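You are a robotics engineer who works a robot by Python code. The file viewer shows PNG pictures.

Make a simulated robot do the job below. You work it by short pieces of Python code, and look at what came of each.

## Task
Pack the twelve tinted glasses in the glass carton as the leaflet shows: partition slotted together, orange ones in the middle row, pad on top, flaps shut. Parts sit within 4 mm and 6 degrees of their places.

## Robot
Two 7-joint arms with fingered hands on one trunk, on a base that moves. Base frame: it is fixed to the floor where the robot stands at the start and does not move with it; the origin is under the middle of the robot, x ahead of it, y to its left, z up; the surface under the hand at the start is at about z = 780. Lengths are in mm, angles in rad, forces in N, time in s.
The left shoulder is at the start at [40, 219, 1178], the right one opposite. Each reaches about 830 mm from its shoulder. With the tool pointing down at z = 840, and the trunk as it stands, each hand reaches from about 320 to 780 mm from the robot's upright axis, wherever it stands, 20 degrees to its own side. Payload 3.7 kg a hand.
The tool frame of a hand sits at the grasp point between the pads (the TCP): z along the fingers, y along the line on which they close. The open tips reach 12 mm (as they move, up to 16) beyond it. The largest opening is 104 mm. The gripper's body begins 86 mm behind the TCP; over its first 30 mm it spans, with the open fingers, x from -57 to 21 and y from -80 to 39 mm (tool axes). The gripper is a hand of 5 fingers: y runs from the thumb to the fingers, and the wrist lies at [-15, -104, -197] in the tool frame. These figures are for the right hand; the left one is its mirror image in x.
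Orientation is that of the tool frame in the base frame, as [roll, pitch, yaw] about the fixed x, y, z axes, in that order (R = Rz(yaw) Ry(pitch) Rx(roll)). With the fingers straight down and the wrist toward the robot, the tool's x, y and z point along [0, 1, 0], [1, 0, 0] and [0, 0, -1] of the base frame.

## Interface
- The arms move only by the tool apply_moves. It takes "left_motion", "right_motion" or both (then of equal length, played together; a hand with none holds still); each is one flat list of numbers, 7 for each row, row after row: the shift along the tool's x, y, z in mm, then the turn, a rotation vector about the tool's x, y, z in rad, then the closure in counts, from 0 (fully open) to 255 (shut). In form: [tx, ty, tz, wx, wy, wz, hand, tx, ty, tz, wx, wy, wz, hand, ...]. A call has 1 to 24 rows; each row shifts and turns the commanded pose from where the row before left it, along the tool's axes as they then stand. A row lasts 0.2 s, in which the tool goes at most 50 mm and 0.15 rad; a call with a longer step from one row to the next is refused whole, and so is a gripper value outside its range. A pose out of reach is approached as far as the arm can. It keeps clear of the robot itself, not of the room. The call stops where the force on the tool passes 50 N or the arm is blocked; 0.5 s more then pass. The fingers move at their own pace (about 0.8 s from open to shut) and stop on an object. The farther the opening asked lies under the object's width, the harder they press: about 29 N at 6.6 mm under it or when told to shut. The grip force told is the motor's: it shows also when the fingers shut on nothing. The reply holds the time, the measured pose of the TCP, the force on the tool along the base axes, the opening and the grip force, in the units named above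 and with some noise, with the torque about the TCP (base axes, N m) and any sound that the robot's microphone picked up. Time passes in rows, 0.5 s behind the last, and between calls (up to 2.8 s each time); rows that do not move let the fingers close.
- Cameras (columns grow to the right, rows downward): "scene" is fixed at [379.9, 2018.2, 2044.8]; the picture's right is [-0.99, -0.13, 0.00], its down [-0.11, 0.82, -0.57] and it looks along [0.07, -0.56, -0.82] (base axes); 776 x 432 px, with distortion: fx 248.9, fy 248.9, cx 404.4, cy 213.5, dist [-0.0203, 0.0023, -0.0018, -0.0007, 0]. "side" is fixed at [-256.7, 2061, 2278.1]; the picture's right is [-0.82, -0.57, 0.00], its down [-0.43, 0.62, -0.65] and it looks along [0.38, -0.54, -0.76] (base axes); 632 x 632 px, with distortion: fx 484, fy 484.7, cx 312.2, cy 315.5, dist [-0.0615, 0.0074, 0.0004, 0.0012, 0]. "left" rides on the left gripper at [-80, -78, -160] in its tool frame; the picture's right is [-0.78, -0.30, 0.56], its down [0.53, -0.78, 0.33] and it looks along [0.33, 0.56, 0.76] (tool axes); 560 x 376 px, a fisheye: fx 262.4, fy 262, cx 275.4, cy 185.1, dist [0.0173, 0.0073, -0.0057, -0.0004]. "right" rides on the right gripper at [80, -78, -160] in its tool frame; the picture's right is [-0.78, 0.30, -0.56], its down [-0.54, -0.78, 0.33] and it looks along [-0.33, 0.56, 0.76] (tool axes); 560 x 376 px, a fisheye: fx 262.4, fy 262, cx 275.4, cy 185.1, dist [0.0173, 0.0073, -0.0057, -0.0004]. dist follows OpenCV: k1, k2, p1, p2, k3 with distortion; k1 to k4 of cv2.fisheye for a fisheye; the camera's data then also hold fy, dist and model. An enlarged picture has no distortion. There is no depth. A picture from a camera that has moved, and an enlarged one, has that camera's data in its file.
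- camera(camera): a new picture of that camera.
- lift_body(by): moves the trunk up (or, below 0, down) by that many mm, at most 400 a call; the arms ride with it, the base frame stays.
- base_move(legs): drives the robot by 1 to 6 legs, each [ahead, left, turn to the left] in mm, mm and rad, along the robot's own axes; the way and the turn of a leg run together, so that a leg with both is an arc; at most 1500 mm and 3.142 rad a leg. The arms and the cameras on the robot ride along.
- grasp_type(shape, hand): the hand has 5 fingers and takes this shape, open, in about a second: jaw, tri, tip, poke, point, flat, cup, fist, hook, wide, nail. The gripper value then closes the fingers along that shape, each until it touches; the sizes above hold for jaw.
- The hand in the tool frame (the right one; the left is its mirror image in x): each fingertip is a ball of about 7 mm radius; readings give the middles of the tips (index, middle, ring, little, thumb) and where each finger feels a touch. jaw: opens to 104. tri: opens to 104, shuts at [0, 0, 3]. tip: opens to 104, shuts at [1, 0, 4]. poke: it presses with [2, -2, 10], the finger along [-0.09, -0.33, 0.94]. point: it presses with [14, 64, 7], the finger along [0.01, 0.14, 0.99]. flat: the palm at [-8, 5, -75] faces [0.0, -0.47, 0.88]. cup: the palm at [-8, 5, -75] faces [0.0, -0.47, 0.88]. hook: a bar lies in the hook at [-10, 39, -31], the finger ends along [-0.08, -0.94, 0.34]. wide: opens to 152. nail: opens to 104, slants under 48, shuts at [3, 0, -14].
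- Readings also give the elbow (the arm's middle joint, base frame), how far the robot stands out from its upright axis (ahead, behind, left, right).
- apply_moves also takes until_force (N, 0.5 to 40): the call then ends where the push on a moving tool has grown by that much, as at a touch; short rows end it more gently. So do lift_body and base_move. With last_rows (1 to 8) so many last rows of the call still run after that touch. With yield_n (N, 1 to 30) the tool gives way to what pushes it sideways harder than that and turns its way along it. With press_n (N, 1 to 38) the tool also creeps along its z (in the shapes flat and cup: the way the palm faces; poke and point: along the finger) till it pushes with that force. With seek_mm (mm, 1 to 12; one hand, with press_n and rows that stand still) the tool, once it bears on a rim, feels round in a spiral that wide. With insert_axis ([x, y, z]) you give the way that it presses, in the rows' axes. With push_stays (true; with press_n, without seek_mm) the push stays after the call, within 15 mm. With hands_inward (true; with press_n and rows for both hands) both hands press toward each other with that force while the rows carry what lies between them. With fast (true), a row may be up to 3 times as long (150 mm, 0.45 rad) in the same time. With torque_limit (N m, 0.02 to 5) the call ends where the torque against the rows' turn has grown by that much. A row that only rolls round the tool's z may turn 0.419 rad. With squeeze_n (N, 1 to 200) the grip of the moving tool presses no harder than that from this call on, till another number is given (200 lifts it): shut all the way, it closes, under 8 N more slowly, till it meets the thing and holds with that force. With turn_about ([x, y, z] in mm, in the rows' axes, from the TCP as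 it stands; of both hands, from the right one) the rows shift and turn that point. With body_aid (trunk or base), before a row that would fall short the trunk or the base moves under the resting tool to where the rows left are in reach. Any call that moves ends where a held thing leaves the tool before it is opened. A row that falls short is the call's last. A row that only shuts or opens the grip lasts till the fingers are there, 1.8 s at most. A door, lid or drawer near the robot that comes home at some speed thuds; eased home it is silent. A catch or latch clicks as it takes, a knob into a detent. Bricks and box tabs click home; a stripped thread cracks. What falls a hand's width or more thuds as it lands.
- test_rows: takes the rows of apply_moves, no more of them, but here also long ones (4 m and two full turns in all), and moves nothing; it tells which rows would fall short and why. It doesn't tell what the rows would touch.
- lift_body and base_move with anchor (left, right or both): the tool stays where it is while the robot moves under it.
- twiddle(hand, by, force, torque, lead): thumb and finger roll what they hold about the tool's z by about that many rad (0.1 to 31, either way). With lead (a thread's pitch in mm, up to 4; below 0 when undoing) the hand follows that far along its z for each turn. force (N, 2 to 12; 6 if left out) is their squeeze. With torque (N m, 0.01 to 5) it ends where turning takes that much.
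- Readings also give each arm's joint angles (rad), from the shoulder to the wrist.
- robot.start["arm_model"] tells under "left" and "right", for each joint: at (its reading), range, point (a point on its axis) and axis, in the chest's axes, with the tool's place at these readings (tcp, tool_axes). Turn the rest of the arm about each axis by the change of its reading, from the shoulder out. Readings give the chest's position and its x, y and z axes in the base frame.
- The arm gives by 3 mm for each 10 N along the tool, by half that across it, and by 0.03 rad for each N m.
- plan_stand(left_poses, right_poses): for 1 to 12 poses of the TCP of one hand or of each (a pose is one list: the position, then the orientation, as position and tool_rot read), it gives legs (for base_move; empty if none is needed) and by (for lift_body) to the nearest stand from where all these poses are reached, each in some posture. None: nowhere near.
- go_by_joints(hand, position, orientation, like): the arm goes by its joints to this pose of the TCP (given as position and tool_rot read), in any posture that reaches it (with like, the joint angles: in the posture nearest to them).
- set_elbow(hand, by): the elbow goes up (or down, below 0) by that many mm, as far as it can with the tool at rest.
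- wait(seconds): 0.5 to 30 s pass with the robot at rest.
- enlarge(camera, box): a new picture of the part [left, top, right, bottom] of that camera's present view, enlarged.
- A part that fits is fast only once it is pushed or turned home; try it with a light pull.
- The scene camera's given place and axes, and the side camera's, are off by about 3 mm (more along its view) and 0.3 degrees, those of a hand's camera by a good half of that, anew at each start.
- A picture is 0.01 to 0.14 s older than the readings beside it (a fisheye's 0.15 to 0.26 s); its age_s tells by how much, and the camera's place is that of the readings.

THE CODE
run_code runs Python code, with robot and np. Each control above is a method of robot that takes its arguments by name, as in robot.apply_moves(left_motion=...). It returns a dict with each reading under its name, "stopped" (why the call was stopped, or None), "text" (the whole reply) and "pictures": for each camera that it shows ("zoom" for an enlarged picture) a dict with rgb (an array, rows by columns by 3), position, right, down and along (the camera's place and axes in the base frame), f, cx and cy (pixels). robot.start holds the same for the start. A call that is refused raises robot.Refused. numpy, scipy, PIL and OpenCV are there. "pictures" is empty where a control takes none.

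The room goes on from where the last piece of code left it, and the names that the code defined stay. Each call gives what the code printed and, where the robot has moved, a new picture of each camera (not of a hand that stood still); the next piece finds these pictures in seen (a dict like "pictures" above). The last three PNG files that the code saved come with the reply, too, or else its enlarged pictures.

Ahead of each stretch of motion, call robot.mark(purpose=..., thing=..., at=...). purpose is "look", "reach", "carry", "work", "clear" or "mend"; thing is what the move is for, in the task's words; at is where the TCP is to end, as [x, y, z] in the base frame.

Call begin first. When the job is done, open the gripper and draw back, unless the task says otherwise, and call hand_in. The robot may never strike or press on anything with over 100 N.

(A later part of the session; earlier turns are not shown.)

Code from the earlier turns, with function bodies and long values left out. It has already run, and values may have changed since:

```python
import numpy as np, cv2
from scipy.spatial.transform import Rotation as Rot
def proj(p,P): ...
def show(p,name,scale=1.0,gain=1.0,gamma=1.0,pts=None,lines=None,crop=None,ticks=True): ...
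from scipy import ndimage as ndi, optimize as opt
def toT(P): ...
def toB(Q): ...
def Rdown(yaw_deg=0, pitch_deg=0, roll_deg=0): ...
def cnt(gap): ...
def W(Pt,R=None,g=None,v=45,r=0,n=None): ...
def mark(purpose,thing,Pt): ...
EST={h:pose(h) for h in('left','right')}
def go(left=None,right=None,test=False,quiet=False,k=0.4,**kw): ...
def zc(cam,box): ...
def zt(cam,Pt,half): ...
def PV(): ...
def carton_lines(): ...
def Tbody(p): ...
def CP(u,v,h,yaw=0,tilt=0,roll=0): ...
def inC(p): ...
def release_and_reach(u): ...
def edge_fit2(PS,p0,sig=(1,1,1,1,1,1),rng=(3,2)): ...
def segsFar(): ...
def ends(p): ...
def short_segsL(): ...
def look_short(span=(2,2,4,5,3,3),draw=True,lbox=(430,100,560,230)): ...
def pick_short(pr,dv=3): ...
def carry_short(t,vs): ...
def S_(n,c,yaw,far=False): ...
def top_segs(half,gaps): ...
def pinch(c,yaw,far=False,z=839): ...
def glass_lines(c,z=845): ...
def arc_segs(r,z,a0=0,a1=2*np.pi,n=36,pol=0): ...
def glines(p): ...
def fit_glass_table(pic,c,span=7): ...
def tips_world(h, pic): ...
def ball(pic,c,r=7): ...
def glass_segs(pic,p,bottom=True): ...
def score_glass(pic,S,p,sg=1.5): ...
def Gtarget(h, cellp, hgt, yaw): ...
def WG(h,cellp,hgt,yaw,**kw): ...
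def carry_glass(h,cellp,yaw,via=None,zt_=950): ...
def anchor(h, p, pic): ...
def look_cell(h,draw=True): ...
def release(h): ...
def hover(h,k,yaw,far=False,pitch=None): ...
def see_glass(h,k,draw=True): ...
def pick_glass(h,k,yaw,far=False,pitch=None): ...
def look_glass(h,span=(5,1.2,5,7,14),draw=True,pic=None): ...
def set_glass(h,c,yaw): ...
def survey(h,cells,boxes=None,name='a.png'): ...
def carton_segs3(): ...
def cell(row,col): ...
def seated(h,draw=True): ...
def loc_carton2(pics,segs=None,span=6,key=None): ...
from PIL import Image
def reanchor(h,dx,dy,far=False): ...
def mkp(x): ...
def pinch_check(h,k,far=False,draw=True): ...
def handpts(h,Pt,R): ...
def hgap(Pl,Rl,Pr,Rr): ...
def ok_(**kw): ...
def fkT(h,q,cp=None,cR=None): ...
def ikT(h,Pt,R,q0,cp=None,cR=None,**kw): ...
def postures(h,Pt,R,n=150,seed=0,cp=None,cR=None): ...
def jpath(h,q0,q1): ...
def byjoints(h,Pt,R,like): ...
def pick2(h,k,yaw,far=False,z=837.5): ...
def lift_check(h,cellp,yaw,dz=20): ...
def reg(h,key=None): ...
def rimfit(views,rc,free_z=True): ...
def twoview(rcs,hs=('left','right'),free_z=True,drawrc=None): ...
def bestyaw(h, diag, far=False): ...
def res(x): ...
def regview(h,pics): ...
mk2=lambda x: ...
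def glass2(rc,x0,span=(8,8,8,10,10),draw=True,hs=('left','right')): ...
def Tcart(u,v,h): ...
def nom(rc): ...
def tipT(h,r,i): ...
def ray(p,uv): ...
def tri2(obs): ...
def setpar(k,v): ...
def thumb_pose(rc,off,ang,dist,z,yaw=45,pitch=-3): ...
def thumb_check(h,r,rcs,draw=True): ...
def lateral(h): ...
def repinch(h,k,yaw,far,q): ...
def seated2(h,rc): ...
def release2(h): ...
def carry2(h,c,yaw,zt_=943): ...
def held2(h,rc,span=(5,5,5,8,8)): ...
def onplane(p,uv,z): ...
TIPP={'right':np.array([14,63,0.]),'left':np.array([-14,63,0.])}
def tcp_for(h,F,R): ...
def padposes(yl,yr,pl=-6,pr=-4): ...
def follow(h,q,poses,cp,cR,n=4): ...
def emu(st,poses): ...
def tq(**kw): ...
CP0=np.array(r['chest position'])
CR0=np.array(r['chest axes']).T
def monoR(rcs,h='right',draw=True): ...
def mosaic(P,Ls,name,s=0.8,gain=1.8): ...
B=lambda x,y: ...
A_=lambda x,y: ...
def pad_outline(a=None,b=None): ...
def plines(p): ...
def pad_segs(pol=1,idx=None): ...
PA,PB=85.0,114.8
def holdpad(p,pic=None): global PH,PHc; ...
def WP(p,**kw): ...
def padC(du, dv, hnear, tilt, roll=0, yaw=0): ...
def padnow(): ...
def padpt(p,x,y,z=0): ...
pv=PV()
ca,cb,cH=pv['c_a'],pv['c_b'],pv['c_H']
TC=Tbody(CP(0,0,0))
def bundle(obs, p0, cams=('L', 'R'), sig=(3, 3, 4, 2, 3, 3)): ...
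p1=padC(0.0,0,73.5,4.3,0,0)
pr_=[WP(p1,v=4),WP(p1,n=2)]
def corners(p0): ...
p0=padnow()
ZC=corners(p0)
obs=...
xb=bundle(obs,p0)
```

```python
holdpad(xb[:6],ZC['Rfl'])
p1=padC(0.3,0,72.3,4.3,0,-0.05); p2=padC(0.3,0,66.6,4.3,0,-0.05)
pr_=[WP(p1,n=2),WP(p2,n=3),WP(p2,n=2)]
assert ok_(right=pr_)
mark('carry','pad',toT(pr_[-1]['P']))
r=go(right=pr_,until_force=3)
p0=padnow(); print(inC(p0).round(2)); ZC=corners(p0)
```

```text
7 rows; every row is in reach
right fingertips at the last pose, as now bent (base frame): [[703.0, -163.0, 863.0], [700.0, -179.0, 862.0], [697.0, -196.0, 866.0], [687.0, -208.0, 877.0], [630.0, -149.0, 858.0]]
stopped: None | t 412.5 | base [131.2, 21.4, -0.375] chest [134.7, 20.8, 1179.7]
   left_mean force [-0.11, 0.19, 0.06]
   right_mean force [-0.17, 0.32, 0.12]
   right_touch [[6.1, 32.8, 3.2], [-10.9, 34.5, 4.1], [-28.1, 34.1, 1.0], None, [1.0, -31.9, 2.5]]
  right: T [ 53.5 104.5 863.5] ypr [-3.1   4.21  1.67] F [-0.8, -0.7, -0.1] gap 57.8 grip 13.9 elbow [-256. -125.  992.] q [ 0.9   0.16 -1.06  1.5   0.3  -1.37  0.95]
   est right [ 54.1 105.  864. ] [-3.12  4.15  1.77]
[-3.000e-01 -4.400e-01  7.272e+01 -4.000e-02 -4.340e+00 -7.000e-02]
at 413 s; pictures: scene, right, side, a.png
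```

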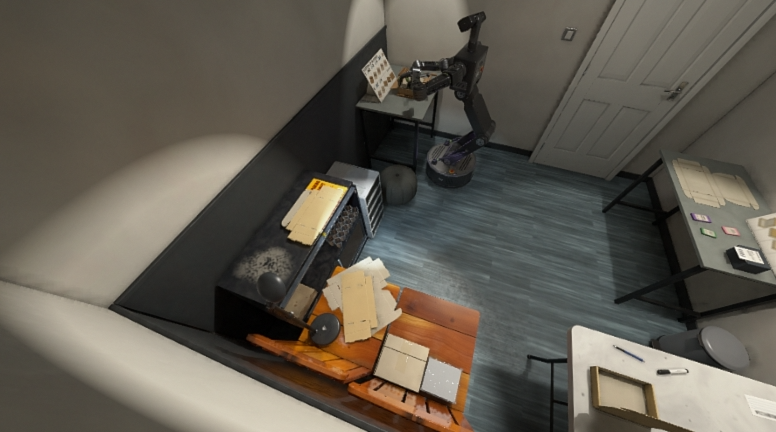

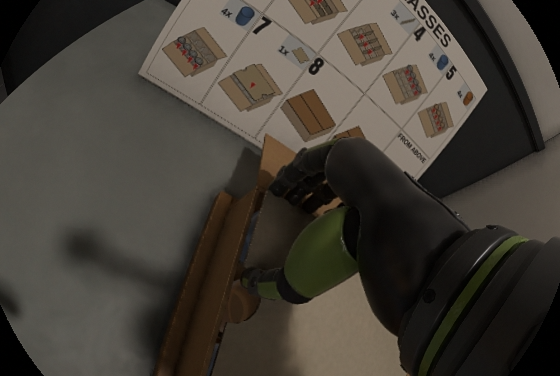

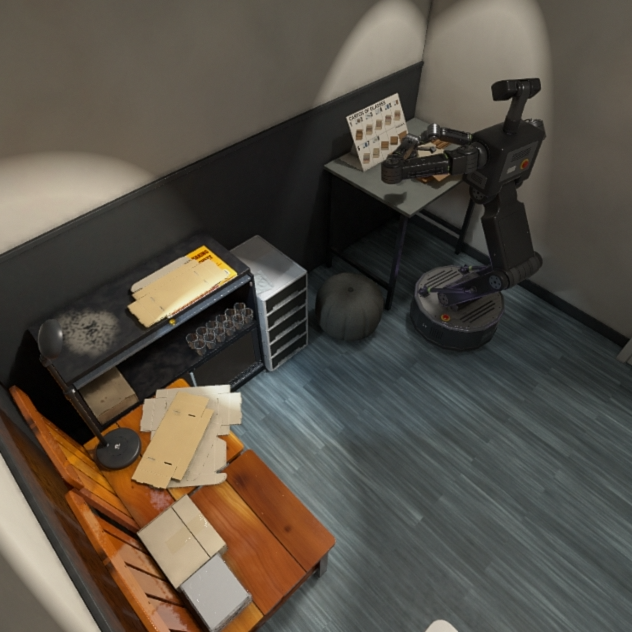

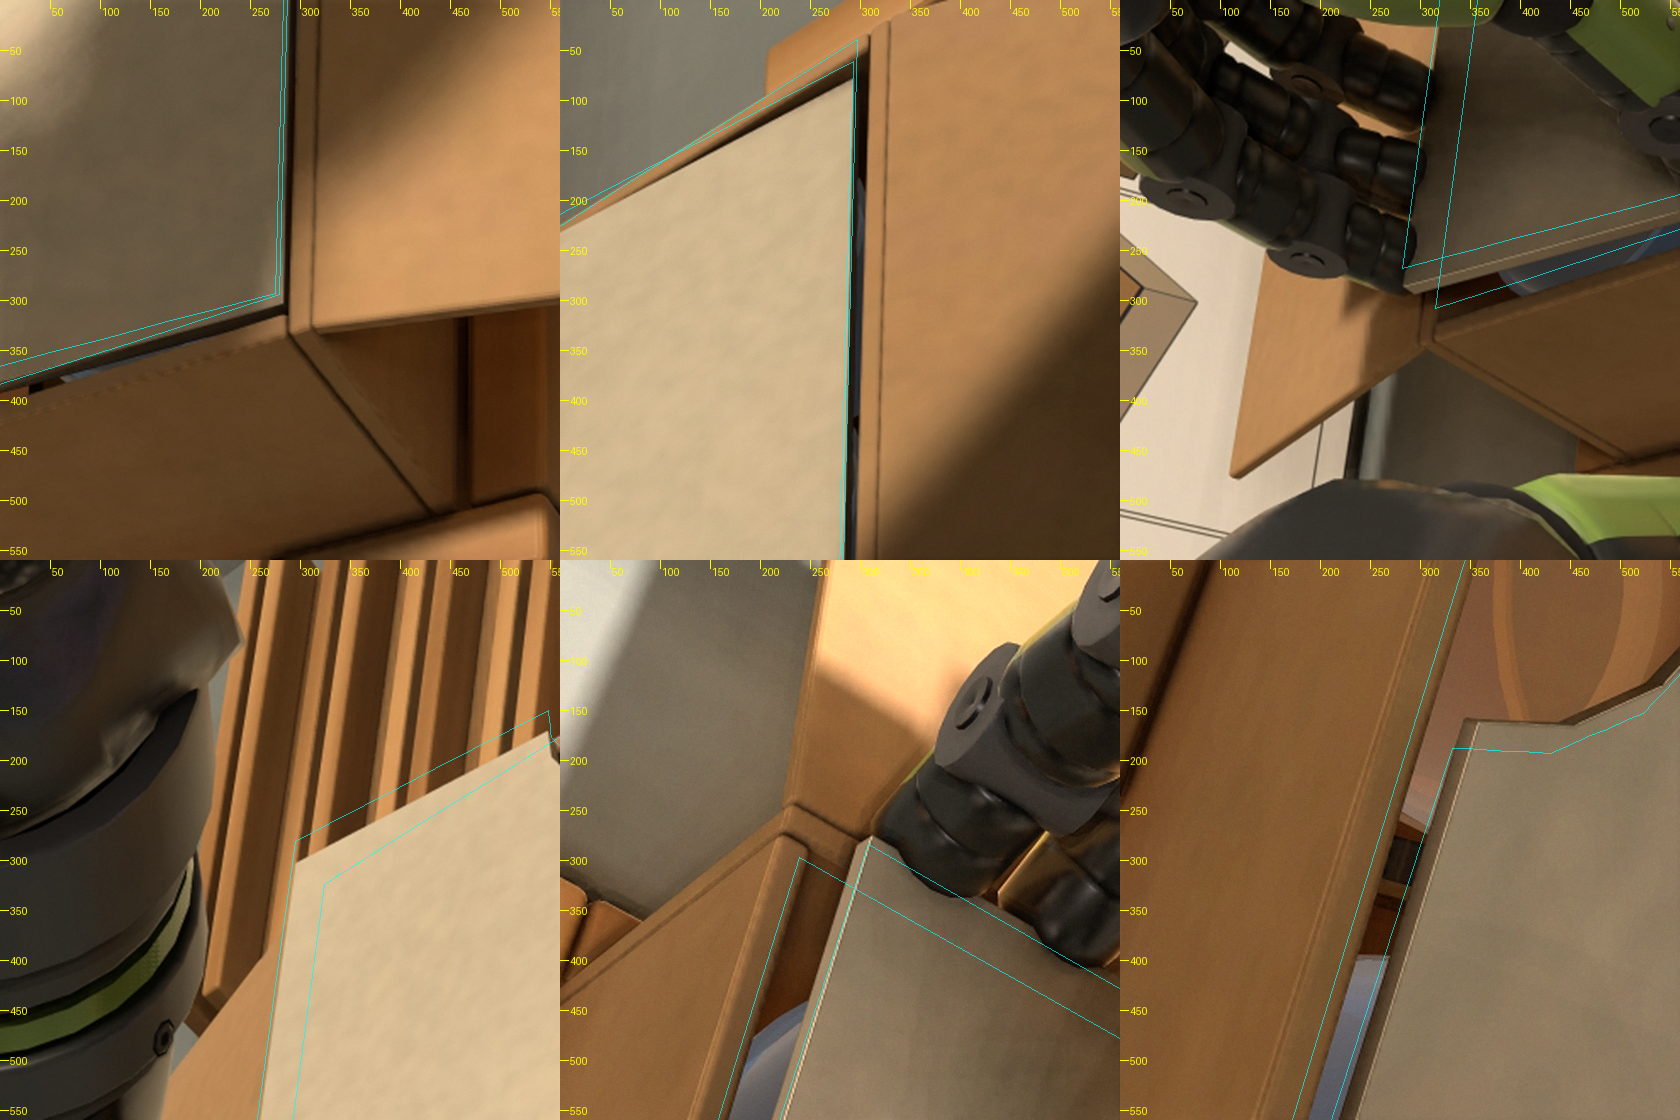

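```python
obs=[('L',ZC['nl'],'p',(-PA,PB,0),(283,304)),('L',ZC['nl'],'c',(-ca,cb,cH),(288,314)),
('L',ZC['nr'],'p',(-PA,-PB,0),(293,80)),('L',ZC['nr'],'c',(-ca,-cb,cH),(310,57)),
('L',ZC['fl'],'p',(PA,PB,0),(284,286)),('L',ZC['fl'],'c',(ca,cb,cH),(315,321)),
('L',ZC['fr'],'p',(PA,-PB,0),(297,303)),('L',ZC['fr'],'p',(20,-PB,0),(548,172)),
('R',ZC['Rfl'],'p',(PA,PB,0),(312,276)),('R',ZC['Rfl'],'c',(ca,cb,cH),(248,286)),
('R',ZC['Rn'],'p',(-20,PB,0),(358,163)),('R',ZC['Rn'],'c',((0,cb,cH),(-50,cb,cH)),(362,0)),('R',ZC['Rn'],'c',((0,cb,cH),(-50,cb,cH)),(189,560))]
xb=bundle(obs,p0)
```

```text
pad in C [ 9.400e-01 -6.800e-01  7.248e+01  5.600e-01 -4.030e+00 -5.000e-02] sd [0.45 0.53 0.56 0.14 0.22 0.17]
cam [-1.19  2.8   0.7   0.28 -0.24 -0.11  1.45 -1.41 -0.3  -0.04 -0.02  0.1 ]
res mm [-0.1  0.  -0.2 -0.1 -0.1  0.1 -0.2 -0.1  0.2 -0.   0.3  0.1 -0.1  0.1
  0.1 -0.2 -0.  -0.2  0.3  0.2  0.   0.2  0.3  0. ]
nl [-85.  113.3  66.4]
nr [ -82.7 -116.3   66.6]
fl [ 84.6 114.9  78.4]
fr [  86.8 -114.7   78.5]
at 413 s; pictures: none, as the robot has not moved
```

```python
holdpad(xb[:6],ZC['Rfl'])
p2=padC(-0.8,0,66.5,3.6,0,0.0)
pr_=[WP(p2,n=2),WP(p2,n=2)]
assert ok_(right=pr_)
mark('carry','pad',toT(pr_[-1]['P']))
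r=go(right=pr_,until_force=4)
p0=padnow(); print(inC(p0).round(2)); ZC=corners(p0)
```

```text
4 rows; every row is in reach
right fingertips at the last pose, as now bent (base frame): [[702.0, -162.0, 861.0], [700.0, -179.0, 861.0], [696.0, -196.0, 864.0], [686.0, -208.0, 876.0], [629.0, -149.0, 857.0]]
stopped: None | t 413.6 | base [131.2, 21.4, -0.375] chest [134.7, 20.9, 1179.7]
   left_mean force [0.29, -0.01, 0.07]
   right_mean force [0.8, -0.2, 2.85]
   right_touch [[4.9, 33.1, 4.7], [-11.8, 35.2, 7.6], [-28.7, 34.8, 2.1], None, [0.8, -31.4, 3.0]]
  right: T [ 53.6 105.4 864.8] ypr [-3.55  3.81  1.72] F [0.7, -0.2, 2.7] gap 58.3 grip 15.1 elbow [-259. -126.  991.] q [ 0.9   0.16 -1.06  1.5   0.3  -1.38  0.95]
   est right [ 53.4 105.3 863.8] [-3.62  3.76  1.76]
[-7.200e-01  4.000e-02  7.254e+01  5.000e-02 -3.640e+00 -3.000e-02]
at 414 s; pictures: scene, side, a.png
```

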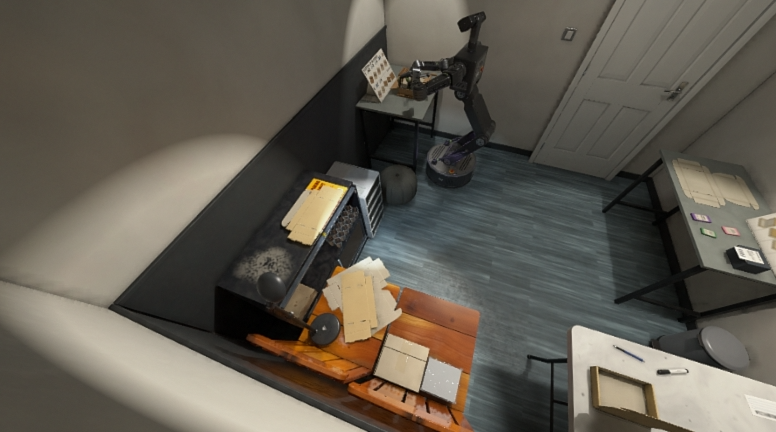

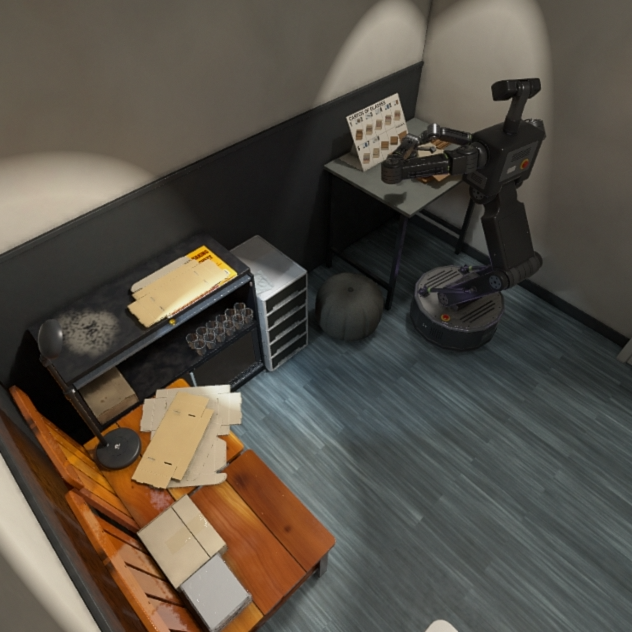

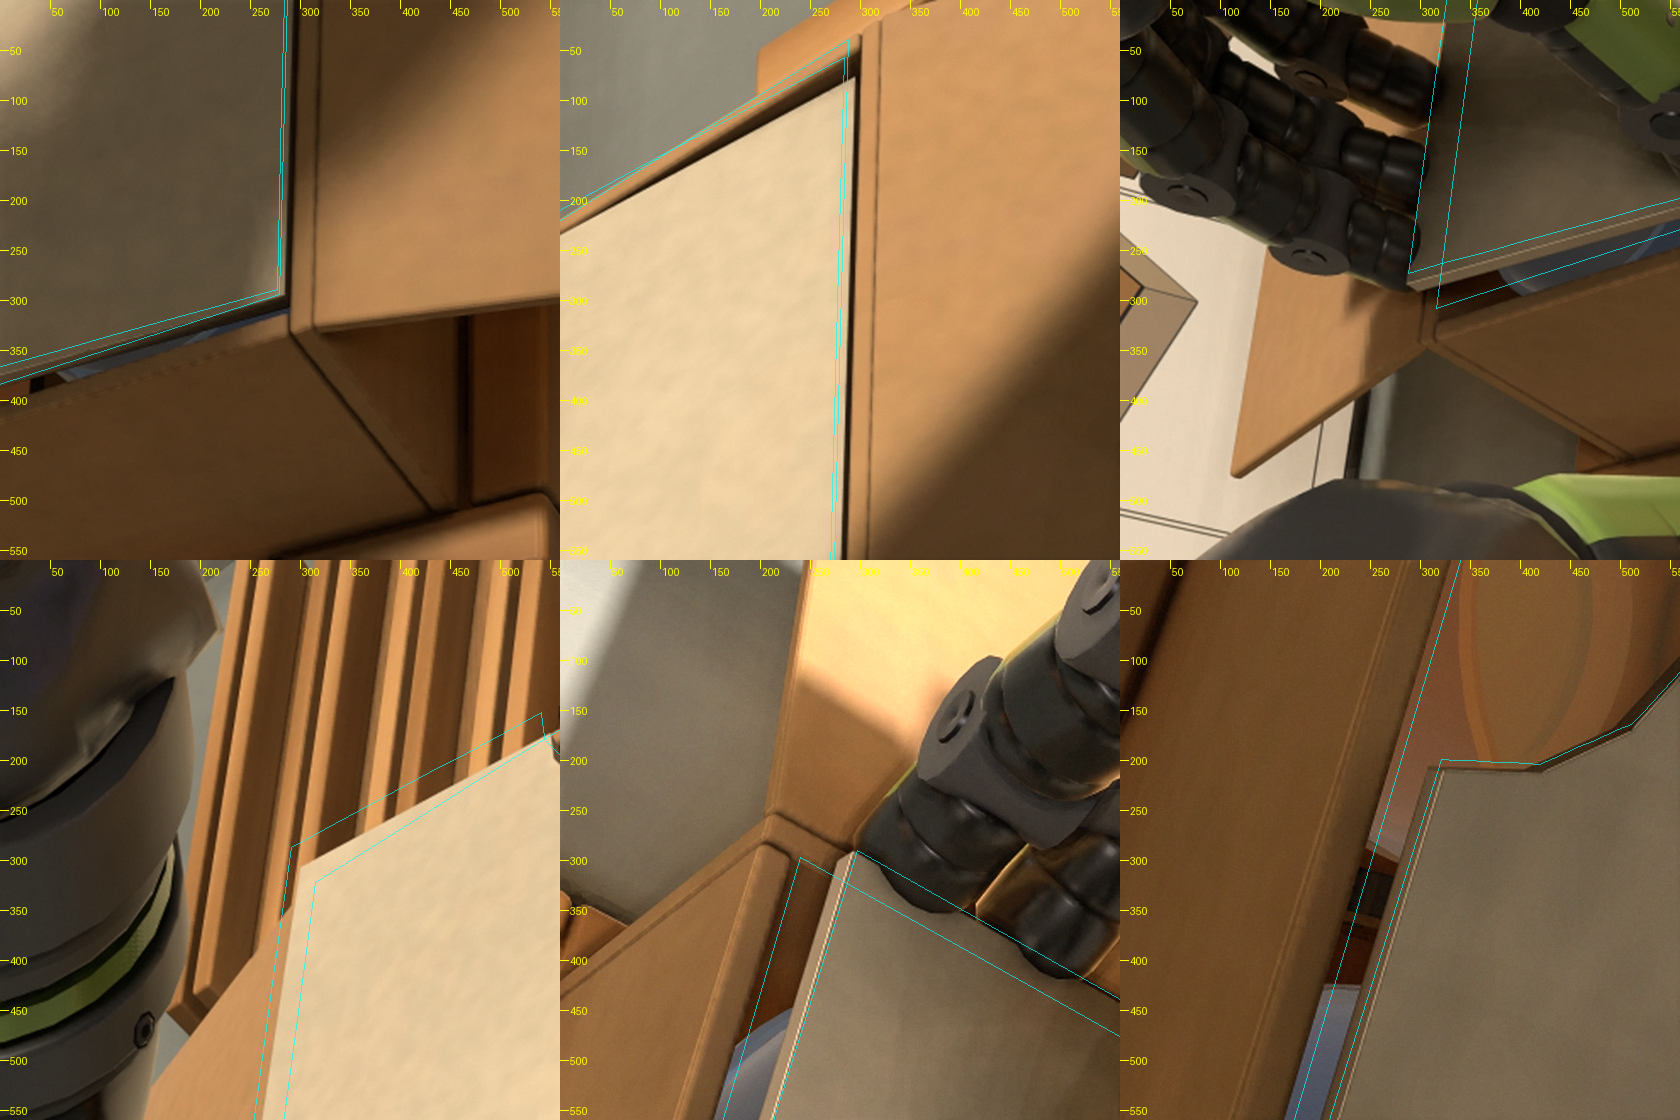

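```python
obs=[('L',ZC['nl'],'p',(-PA,PB,0),(284,295)),('L',ZC['nl'],'c',(-ca,cb,cH),(289,313)),
('L',ZC['nr'],'p',(-PA,-PB,0),(294,78)),('L',ZC['nr'],'c',(-ca,-cb,cH),(301,57)),
('L',ZC['fl'],'p',(PA,PB,0),(287,285)),('L',ZC['fl'],'c',(ca,cb,cH),(315,321)),
('L',ZC['fr'],'p',(PA,-PB,0),(301,308)),('L',ZC['fr'],'p',(20,-PB,0),(550,173)),
('R',ZC['Rfl'],'p',(PA,PB,0),(293,292)),('R',ZC['Rfl'],'c',(ca,cb,cH),(229,296)),
('R',ZC['Rn'],'p',(-20,PB,0),(323,211)),('R',ZC['Rn'],'c',((0,cb,cH),(-50,cb,cH)),(333,0)),('R',ZC['Rn'],'c',((0,cb,cH),(-50,cb,cH)),(164,560))]
xb=bundle(obs,p0)
for i in range(5): print(i,tipT('right',r,i).round(1))
```

```text
pad in C [-0.64 -0.25 72.7   0.39 -3.33  0.64] sd [0.45 0.53 0.56 0.14 0.21 0.17]
cam [-1.25  2.87  0.88  0.3  -0.23 -0.1   0.02  0.42 -0.47  0.04  0.03  0.07]
res mm [-0.   0.  -0.2  0.  -0.1 -0.  -0.2 -0.1  0.1 -0.2  0.4  0.1 -0.1 -0.1
  0.2  0.1 -0.2 -0.1  0.3  0.1 -0.   0.   0.1 -0. ]
nl [-86.4 114.   69.1]
nr [ -84.6 -115.6   66.5]
fl [ 83.4 115.1  78.9]
fr [  85.1 -114.5   76.4]
0 [ 91.1 109.3 862.2]
1 [ 92.4  93.2 862.8]
2 [ 91.9  75.4 865.1]
3 [ 84.5  61.  877. ]
4 [ 16.6 107.4 859.2]
at 414 s; pictures: none, as the robot has not moved
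```

```python
P,R=EST['right']; Pt=toT(P)
pr_=[W(Pt+[0,0,0.8],R,g=cnt(71),n=1),W(Pt+[0,0,0.8],R,n=2),W(Pt+[0,0,30],R,v=10),W(Pt+[0,0,30],R,n=1)]
assert ok_(right=pr_)
mark('clear','pad',Pt+[0,0,30])
r=go(right=pr_)
print([l for l in r['text'].split('\n') if 'sound' in l or 'heard' in l])
p0=padC(-0.6,-0.2,66.4,0,0,0.3); ZC=corners(p0)
```

```text
7 rows; every row is in reach
right fingertips at the last pose, as now bent (base frame): [[702.0, -162.0, 891.0], [700.0, -178.0, 891.0], [696.0, -196.0, 894.0], [686.0, -208.0, 906.0], [629.0, -149.0, 887.0]]
stopped: None | t 415.9 | base [131.2, 21.4, -0.375] chest [134.8, 20.8, 1179.7]
  right: T [ 53.1 105.3 893.1] ypr [-3.66  3.64  1.78] F [-0.6, -0.5, -0.5] gap 70.6 grip 0.1 elbow [-248. -122. 1004.] q [ 0.95  0.14 -1.03  1.53  0.33 -1.45  0.93]
   est right [ 53.3 105.3 893.5] [-3.64  3.71  1.77]
[]
at 416 s; pictures: scene, right, side, a.png
```

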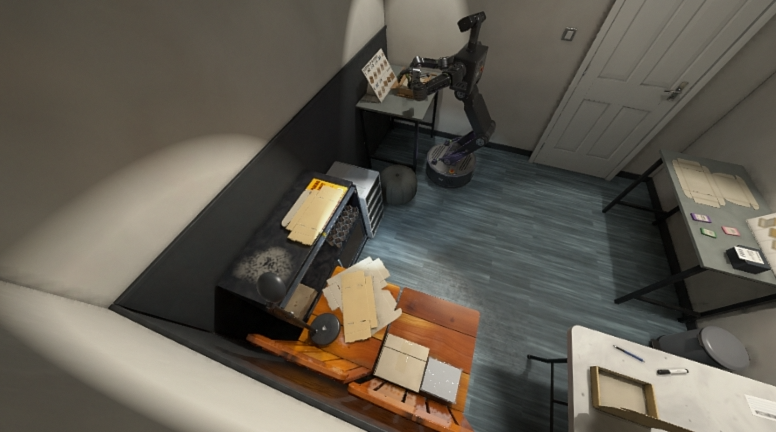

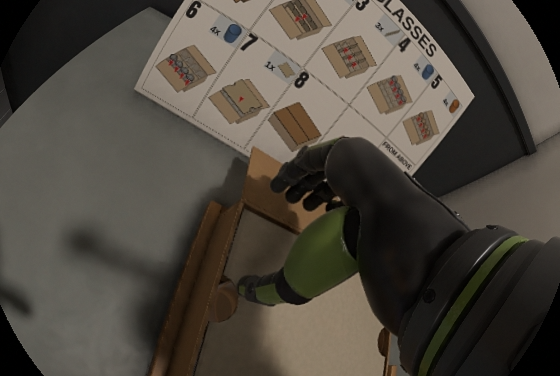

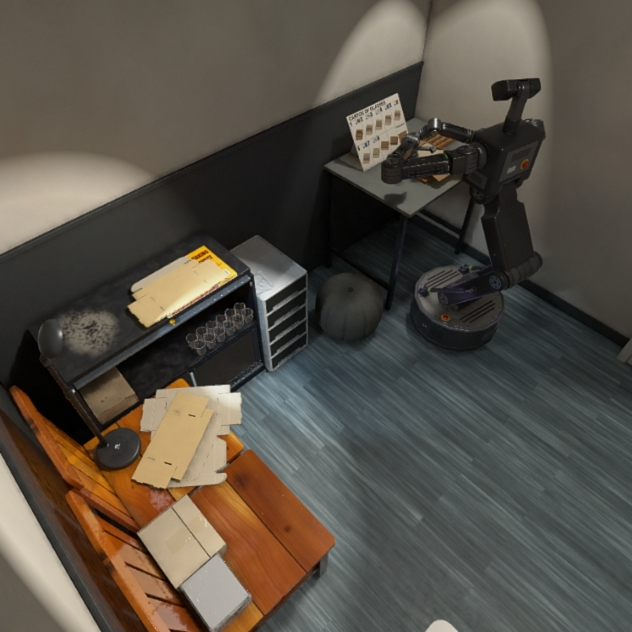

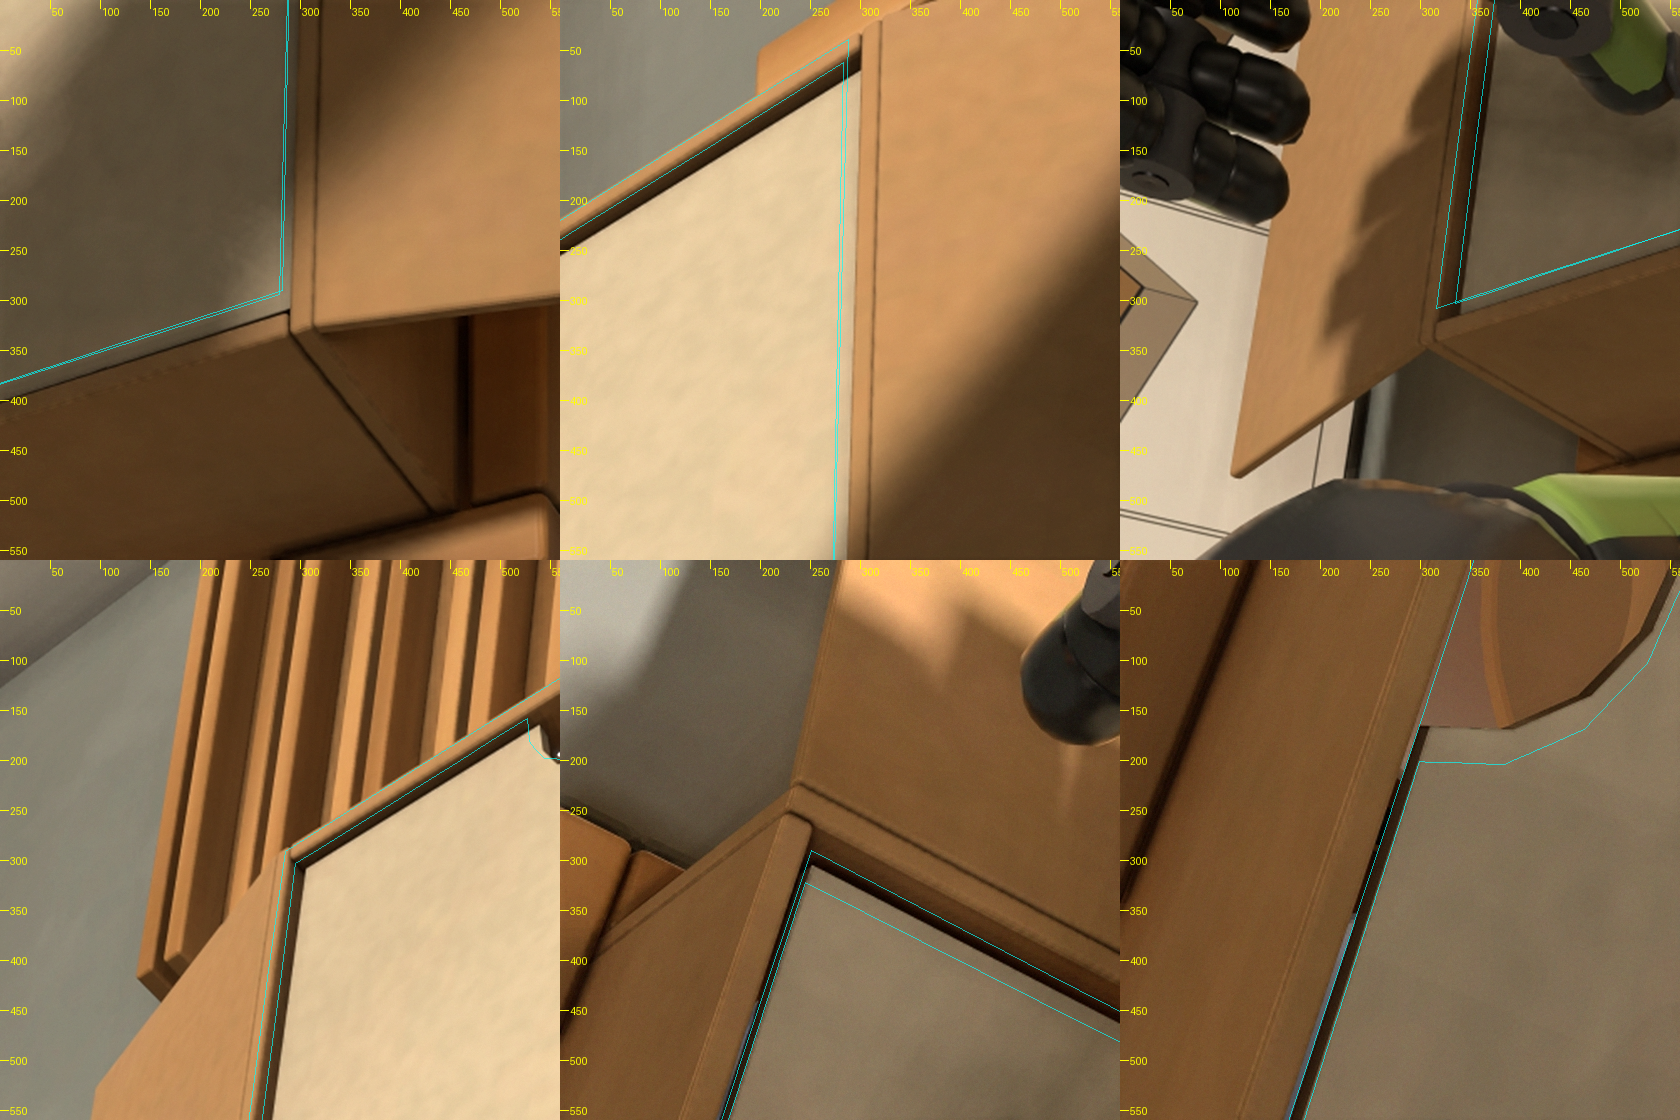

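```python
print(TIPP)
am=robot.start['arm_model']['left']
print(am if len(str(am))<2500 else str(am)[:2500])
A=zc('left',[170,0,400,150]); B=zc('right',[140,100,320,300])
Ia=show(A,None,1.5,gain=1.8); Ib=show(B,None,1.5,gain=2.2)
J=Image.new('RGB',(Ia.width*2,Ia.height)); J.paste(Ia,(0,0)); J.paste(Ib,(Ia.width,0)); J.save('a.png')
```

```text
{'right': array([14., 63.,  0.]), 'left': array([-14.,  63.,   0.])}
{'at': [1.46241, 0.22497, -1.16867, 1.42541, 0.81961, -1.61635, 1.02835], 'range': [[-1.15192, 2.96706], [-0.40143, 2.56563], [-2.56563, 2.56563], [0.03491, 2.51327], [-2.86234, 2.86234], [-2.00713, 2.00713], [-3.00197, 3.00197]], 'point': [[37.6, 152.7, 0.4], [37.6, 221.2, 0.3], [129.9, 242.4, -9.6], [350.0, 274.0, -25.3], [404.4, 200.9, 4.4], [480.8, 30.8, 74.1], [514.0, 30.7, 30.3]], 'axis': [[0.0, -1.0, 0.0018], [0.1061, 0.0018, 0.9944], [-0.9693, -0.2228, 0.1038], [-0.0108, -0.3832, -0.9236], [-0.3835, 0.8546, -0.3501], [-0.6824, -0.5176, -0.5162], [-0.6042, 0.002, 0.7968]], 'slides': [False, False, False, False, False, False, False], 'tcp': [585.8, 15.3, -122.8], 'tool_axes': [[-0.0002, 1.0, -0.0026], [1.0, 0.0002, 0.003], [0.003, -0.0026, -1.0]]}
at 416 s; pictures: a.png
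```

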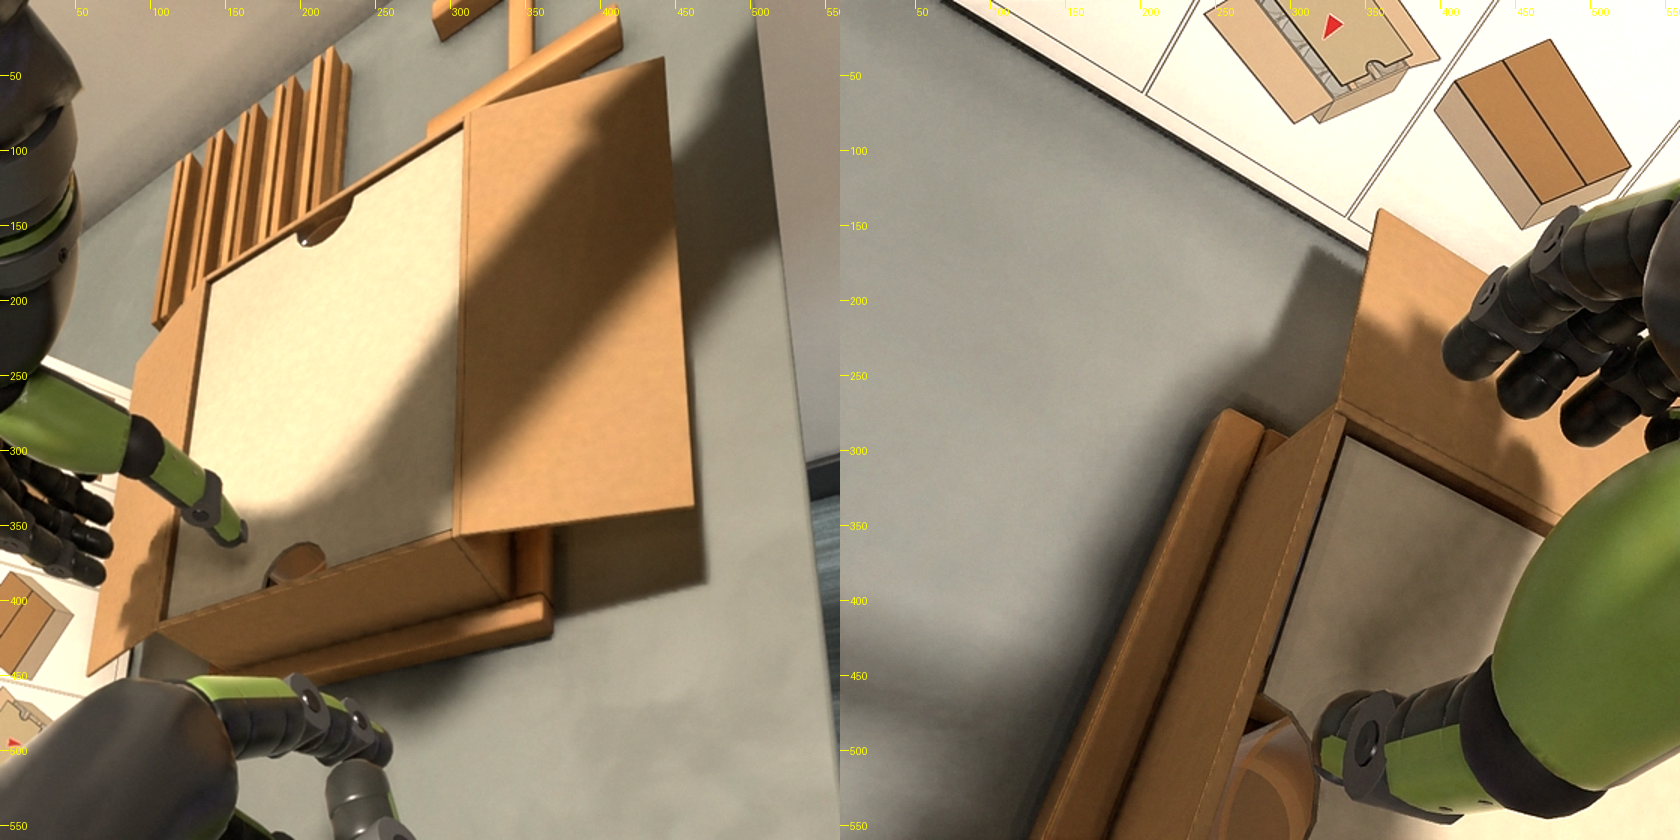

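```python
TCi=np.linalg.inv(TC)
def toC(Pt): return (TCi@np.r_[toB(np.array(Pt,float)),1])[:3]
def onV(p,uv,v):
    o,d=ray(p,uv); o=(TCi@np.r_[o,1])[:3]; d=TCi[:3,:3]@d; return o+d*(v-o[1])/d[1]
def onH(p,uv,h):
    o,d=ray(p,uv); o=(TCi@np.r_[o,1])[:3]; d=TCi[:3,:3]@d; return o+d*(h-o[2])/d[2]
def shiftcam(p,d):
    # camera offset as in bundle
    q=dict(p); Rr=Rot.from_rotvec(np.radians(d[3:])).as_matrix().T
    q['position']=np.array(p['position'])-Rr@d[:3]
    for k in('right','down','along'): q[k]=Rr@np.array(p[k])
    return q
A2=shiftcam(A,xb[6:12])
for n,uv,v in [('near L',(462,337),120),('near R',(442,38),-120),('far L',(58,450),120),('far R',(91,243),-120),('hinge nL',(306,357),120),('hinge nR',(312,77),-120),('hinge fL',(105,416),120)]:
    print(n,onV(A2,uv,v).round(1))
print('far L right cam',onV(B,(359,139),120).round(1), toC(tri2([(A2,(58,450)),(B,(359,139))])[0]).round(1))
b=onH(A2,(367,424),-4); print('rail foot',b.round(1),'top',onV(A2,(367,402),b[1]).round(1))
print('rail far end', onH(B,(258,272),14).round(1), onH(B,(281,281),14).round(1))
```

```text
near L [-176.7  120.    48.1]
near R [-176.5 -120.    48.7]
far L [171.  120.   49.6]
far R [ 176.3 -120.    48.4]
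hinge nL [-90.9 120.   71.3]
hinge nR [ -89.  -120.    71.4]
hinge fL [ 81.4 120.   75. ]
far L right cam [182.8 120.   39.7] [169.5 122.6  51.9]
rail foot [-104.   131.7   -4. ] top [-113.5  131.7   24.3]
rail far end [105.1 135.2  14. ] [106.3 124.   14. ]
at 416 s; pictures: none, as the robot has not moved
```

```python
HU,HH=88.5,69.8
def flapF(s,phi,rr,e,v):
    a=np.radians(phi); return Tcart(s*(HU+rr*np.cos(a)+(e+1.5)*np.sin(a)),v,HH+rr*np.sin(a)-(e+1.5)*np.cos(a))
qL=np.array(r['left_joint angles']); qR=np.array(r['right_joint angles'])
cp=np.array(r['chest position']); cR=np.array(r['chest axes']).T
print(np.abs(cR-CR0).max(),cp,CP0)
def fl_poses(s,yaw,pitch):
    R=Rdown(yaw,pitch,0); L=[flapF(s,-14,50,30,150)+[0,0,15],flapF(s,-14,50,30,108)]+[flapF(s,ph_,56,12,104) for ph_ in(20,60,100,140,180)]
    return [(tcp_for('left',F,R),R) for F in L]
for yaw in(-50,-60,-70,-80):
  for s in(-1,1):
    o=follow('left',qL,fl_poses(s,yaw,35),CP0,CR0)
    print(yaw,s,[ (round(e,1),round(m,2),j) for e,m,j,el,q in o]); print('    elbow',o[1][3].round(0),o[1][4].round(2))
for P_,yaw in [((-100,-150,980),20),((-100,-170,980),35),((-60,-170,970),30)]:
    o=follow('right',qR,[(np.array([40,80,950.]),Rdown(0,3,0)),(np.array(P_,float),Rdown(yaw,5,0))],CP0,CR0); print(P_,yaw,[(round(e,1),round(m,2),j,el.round(0)) for e,m,j,el,q in o])
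```

```text
0.0022 [ 134.8   20.8 1179.7] [ 134.4   18.6 1174.8]
-50 -1 [(np.float64(0.0), np.float64(0.37), 4), (np.float64(0.0), np.float64(0.44), 4), (np.float64(0.0), np.float64(0.25), 4), (np.float64(0.0), np.float64(0.18), 4), (np.float64(0.0), np.float64(0.22), 4), (np.float64(0.0), np.float64(0.35), 4), (np.float64(0.0), np.float64(0.5), 4)]
    elbow [-331.  593.  954.] [ 0.22  0.83 -1.21  2.07 -0.81 -0.49  1.42]
-50 1 [(np.float64(0.0), np.float64(1.13), 2), (np.float64(0.0), np.float64(1.0), 2), (np.float64(0.0), np.float64(1.04), 2), (np.float64(0.0), np.float64(1.02), 4), (np.float64(0.0), np.float64(0.83), 4), (np.float64(0.0), np.float64(0.71), 4), (np.float64(0.0), np.float64(0.71), 4)]
    elbow [-195.  510.  995.] [ 0.83  0.6  -1.34  1.25  0.75  0.07  0.29]
-60 -1 [(np.float64(0.0), np.float64(0.44), 4), (np.float64(0.0), np.float64(0.51), 4), (np.float64(0.0), np.float64(0.31), 4), (np.float64(0.0), np.float64(0.25), 4), (np.float64(0.0), np.float64(0.31), 4), (np.float64(0.0), np.float64(0.45), 4), (np.float64(0.0), np.float64(0.61), 4)]
    elbow [-336.  598.  957.] [ 0.18  0.85 -1.04  2.01 -0.44 -0.18  1.05]
-60 1 [(np.float64(0.0), np.float64(0.62), 5), (np.float64(0.0), np.float64(0.64), 5), (np.float64(0.0), np.float64(0.68), 5), (np.float64(0.0), np.float64(0.75), 5), (np.float64(0.0), np.float64(0.83), 5), (np.float64(0.0), np.float64(0.84), 5), (np.float64(0.0), np.float64(0.84), 4)]
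    elbow [-210.  481.  962.] [ 0.7   0.48 -0.93  1.05  2.22 -0.45 -1.5 ]
-70 -1 [(np.float64(0.0), np.float64(0.55), 4), (np.float64(0.0), np.float64(0.6), 4), (np.float64(0.0), np.float64(0.41), 4), (np.float64(0.0), np.float64(0.36), 4), (np.float64(0.0), np.float64(0.43), 4), (np.float64(0.0), np.float64(0.58), 4), (np.float64(0.0), np.float64(0.74), 4)]
    elbow [-291.  603.  987.] [ 0.43  0.91 -1.25  1.91  0.35  0.02  0.37]
-70 1 [(np.float64(0.0), np.float64(0.48), 5), (np.float64(0.0), np.float64(0.49), 5), (np.float64(0.0), np.float64(0.52), 5), (np.float64(0.0), np.float64(0.56), 5), (np.float64(0.0), np.float64(0.61), 5), (np.float64(0.0), np.float64(0.64), 5), (np.float64(0.0), np.float64(0.63), 5)]
    elbow [-182.  451.  982.] [ 0.83  0.4  -0.96  0.74  2.37 -0.76 -1.72]
-80 -1 [(np.float64(0.0), np.float64(0.52), 5), (np.float64(0.0), np.float64(0.6), 5), (np.float64(0.0), np.float64(0.53), 4), (np.float64(0.0), np.float64(0.49), 4), (np.float64(0.0), np.float64(0.58), 4), (np.float64(0.0), np.float64(0.59), 5), (np.float64(0.0), np.float64(0.54), 5)]
    elbow [-288.  592.  977.] [ 0.42  0.86 -1.11  1.79  2.26 -0.32 -1.58]
-80 1 [(np.float64(1.0), np.float64(0.1), 4), (np.float64(12.0), np.float64(0.32), 4), (np.float64(1.4), np.float64(0.1), 4), (np.float64(0.0), np.float64(0.52), 5), (np.float64(0.0), np.float64(0.54), 5), (np.float64(0.0), np.float64(0.56), 5), (np.float64(0.0), np.float64(0.56), 5)]
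    elbow [-155.  402. 1008.] [ 0.97  0.26 -1.    0.35  2.42 -1.09 -1.88]
(-100, -150, 980) 20 [(np.float64(0.0), np.float64(0.43), 6, array([-241., -146., 1023.])), (np.float64(0.0), np.float64(0.39), 4, array([-450., -343., 1073.]))]
(-100, -170, 980) 35 [(np.float64(0.0), np.float64(0.43), 6, array([-241., -146., 1023.])), (np.float64(0.0), np.float64(0.55), 4, array([-455., -347., 1083.]))]
(-60, -170, 970) 30 [(np.float64(0.0), np.float64(0.43), 6, array([-241., -146., 1023.])), (np.float64(0.0), np.float64(0.65), 4, array([-421., -334., 1066.]))]
at 416 s; pictures: none, as the robot has not moved
```

```python
CP0,CR0=cp,cR
def WF(F,R,**kw): return W(tcp_for('left',F,R),R,**kw)
RN=Rdown(-55,35,0)
Fpre=flapF(-1,-14,52,30,140)
pl_=[WF(Fpre+[-10,45,30],Rdown(-56,28,0),v=30,r=25),WF(Fpre,RN,v=18),WF(Fpre,RN,n=2)]
pr_=[W([35,70,950],Rdown(2,4,0),v=30,r=30),W([-70,-185,975],Rdown(35,5,0),v=42),W([-70,-185,975],Rdown(35,5,0),n=2)]
print(Fpre, ok_(left=pl_,right=pr_))
arc=[WF(flapF(-1,-14,52,30,106),RN,v=15)]+[WF(flapF(-1,ph_,55,14,104),RN,n=2) for ph_ in(10,40,70,100,130)]+[WF(flapF(-1,170,58,8,104),Rdown(-55,25,0),n=3)]
print(ok_(left=pl_[:2]+arc[:4]))
```

```text
11 rows; every row is in reach
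left fingertips at the last pose, as now bent (base frame): [[495.0, -90.0, 811.0], [480.0, 3.0, 818.0], [492.0, 14.0, 821.0], [502.0, 20.0, 825.0], [474.0, -53.0, 815.0]]
right fingertips at the last pose, as now bent (base frame): [[523.0, -396.0, 974.0], [530.0, -412.0, 974.0], [537.0, -428.0, 977.0], [541.0, -442.0, 991.0], [447.0, -436.0, 967.0]]
[-127.86607269  139.61041645  810.65574605] True
18 rows; every row is in reach
left fingertips at the last pose, as now bent (base frame): [[497.0, -126.0, 901.0], [483.0, -34.0, 908.0], [494.0, -23.0, 910.0], [505.0, -17.0, 914.0], [477.0, -90.0, 905.0]]
True
at 416 s; pictures: scene, side
```

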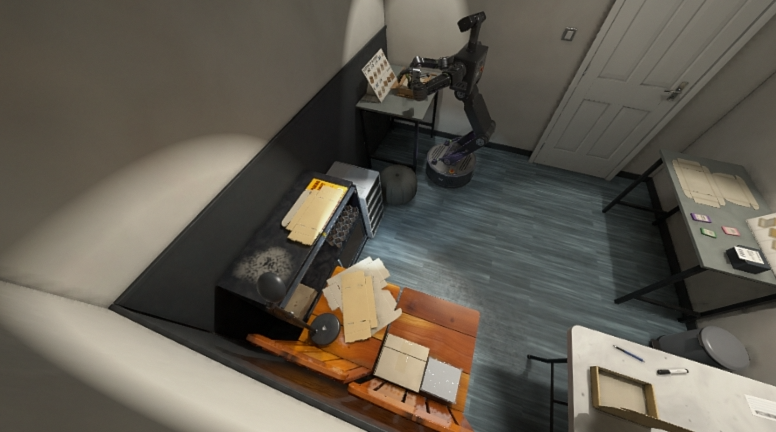

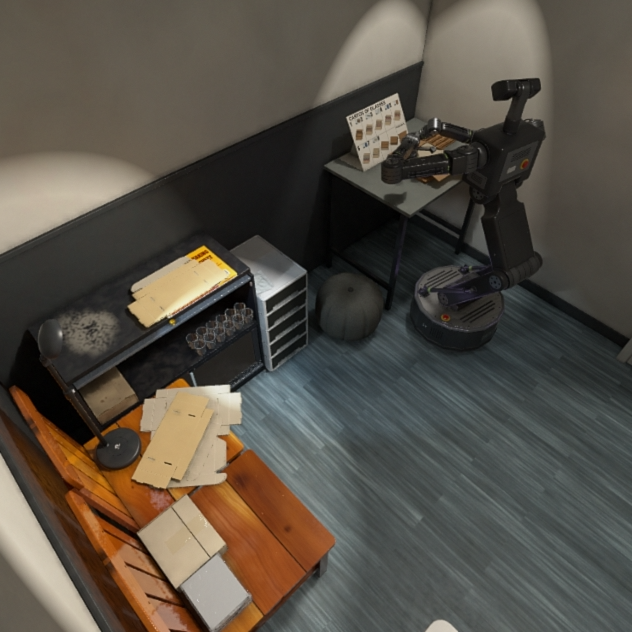

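```python
Fpre=flapF(-1,-14,58,29,140)
pl_=[WF(Fpre+[-10,45,30],Rdown(-56,28,0),v=30,r=25),WF(Fpre,RN,v=18),WF(Fpre,RN,n=2)]
pr_=[W([35,70,950],Rdown(2,4,0),v=30,r=30),W([-45,-160,975],Rdown(28,5,0),v=42),W([-45,-160,975],Rdown(28,5,0),n=2)]
assert ok_(left=pl_,right=pr_)
mark('reach','near flap',toT(pl_[-1]['P']))
r=go(left=pl_,right=pr_)
print(toC(tipT('left',r,0)).round(1))
A=zt('left',Tcart(-120,110,50),70); show(A,'a.png',1.3,gain=2.0,lines=carton_lines()[:1]);
```

```text
11 rows; every row is in reach
left fingertips at the last pose, as now bent (base frame): [[489.0, -89.0, 811.0], [474.0, 4.0, 818.0], [486.0, 15.0, 820.0], [496.0, 21.0, 824.0], [468.0, -52.0, 814.0]]
right fingertips at the last pose, as now bent (base frame): [[555.0, -381.0, 974.0], [560.0, -398.0, 974.0], [565.0, -414.0, 977.0], [568.0, -429.0, 991.0], [475.0, -412.0, 968.0]]
stopped: None | t 419.4 | base [131.2, 21.4, -0.375] chest [133.0, 18.4, 1178.8]
   left_mean force [-0.01, 0.04, -0.09]
   right_mean force [-0.17, -0.01, -0.02]
  left: T [-151.4  188.9  774.4] ypr [-54.94  34.98  -0.21] F [-0.8, -0.1, 0.1] gap 0.0 grip 0.0 elbow [-360.  619.  974.] q [ 0.06  0.92 -1.    2.06 -0.86 -0.24  1.45]
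  right: T [ -44.2 -161.2  975.1] ypr [28.18  4.9   0.12] F [0.4, 0.4, -0.3] gap 70.6 grip 0.1 elbow [-406. -325. 1064.] q [ 0.82  0.98 -0.61  1.84  1.3  -1.21 -0.06]
   est left [-151.8  189.5  774.2] [-54.98  34.99  -0.08]
   est right [ -44.7 -160.5  975. ] [28.07  4.96  0.05]
[-136.5  140.5   26.4]
at 419 s; pictures: scene, right, left, side, a.png
```

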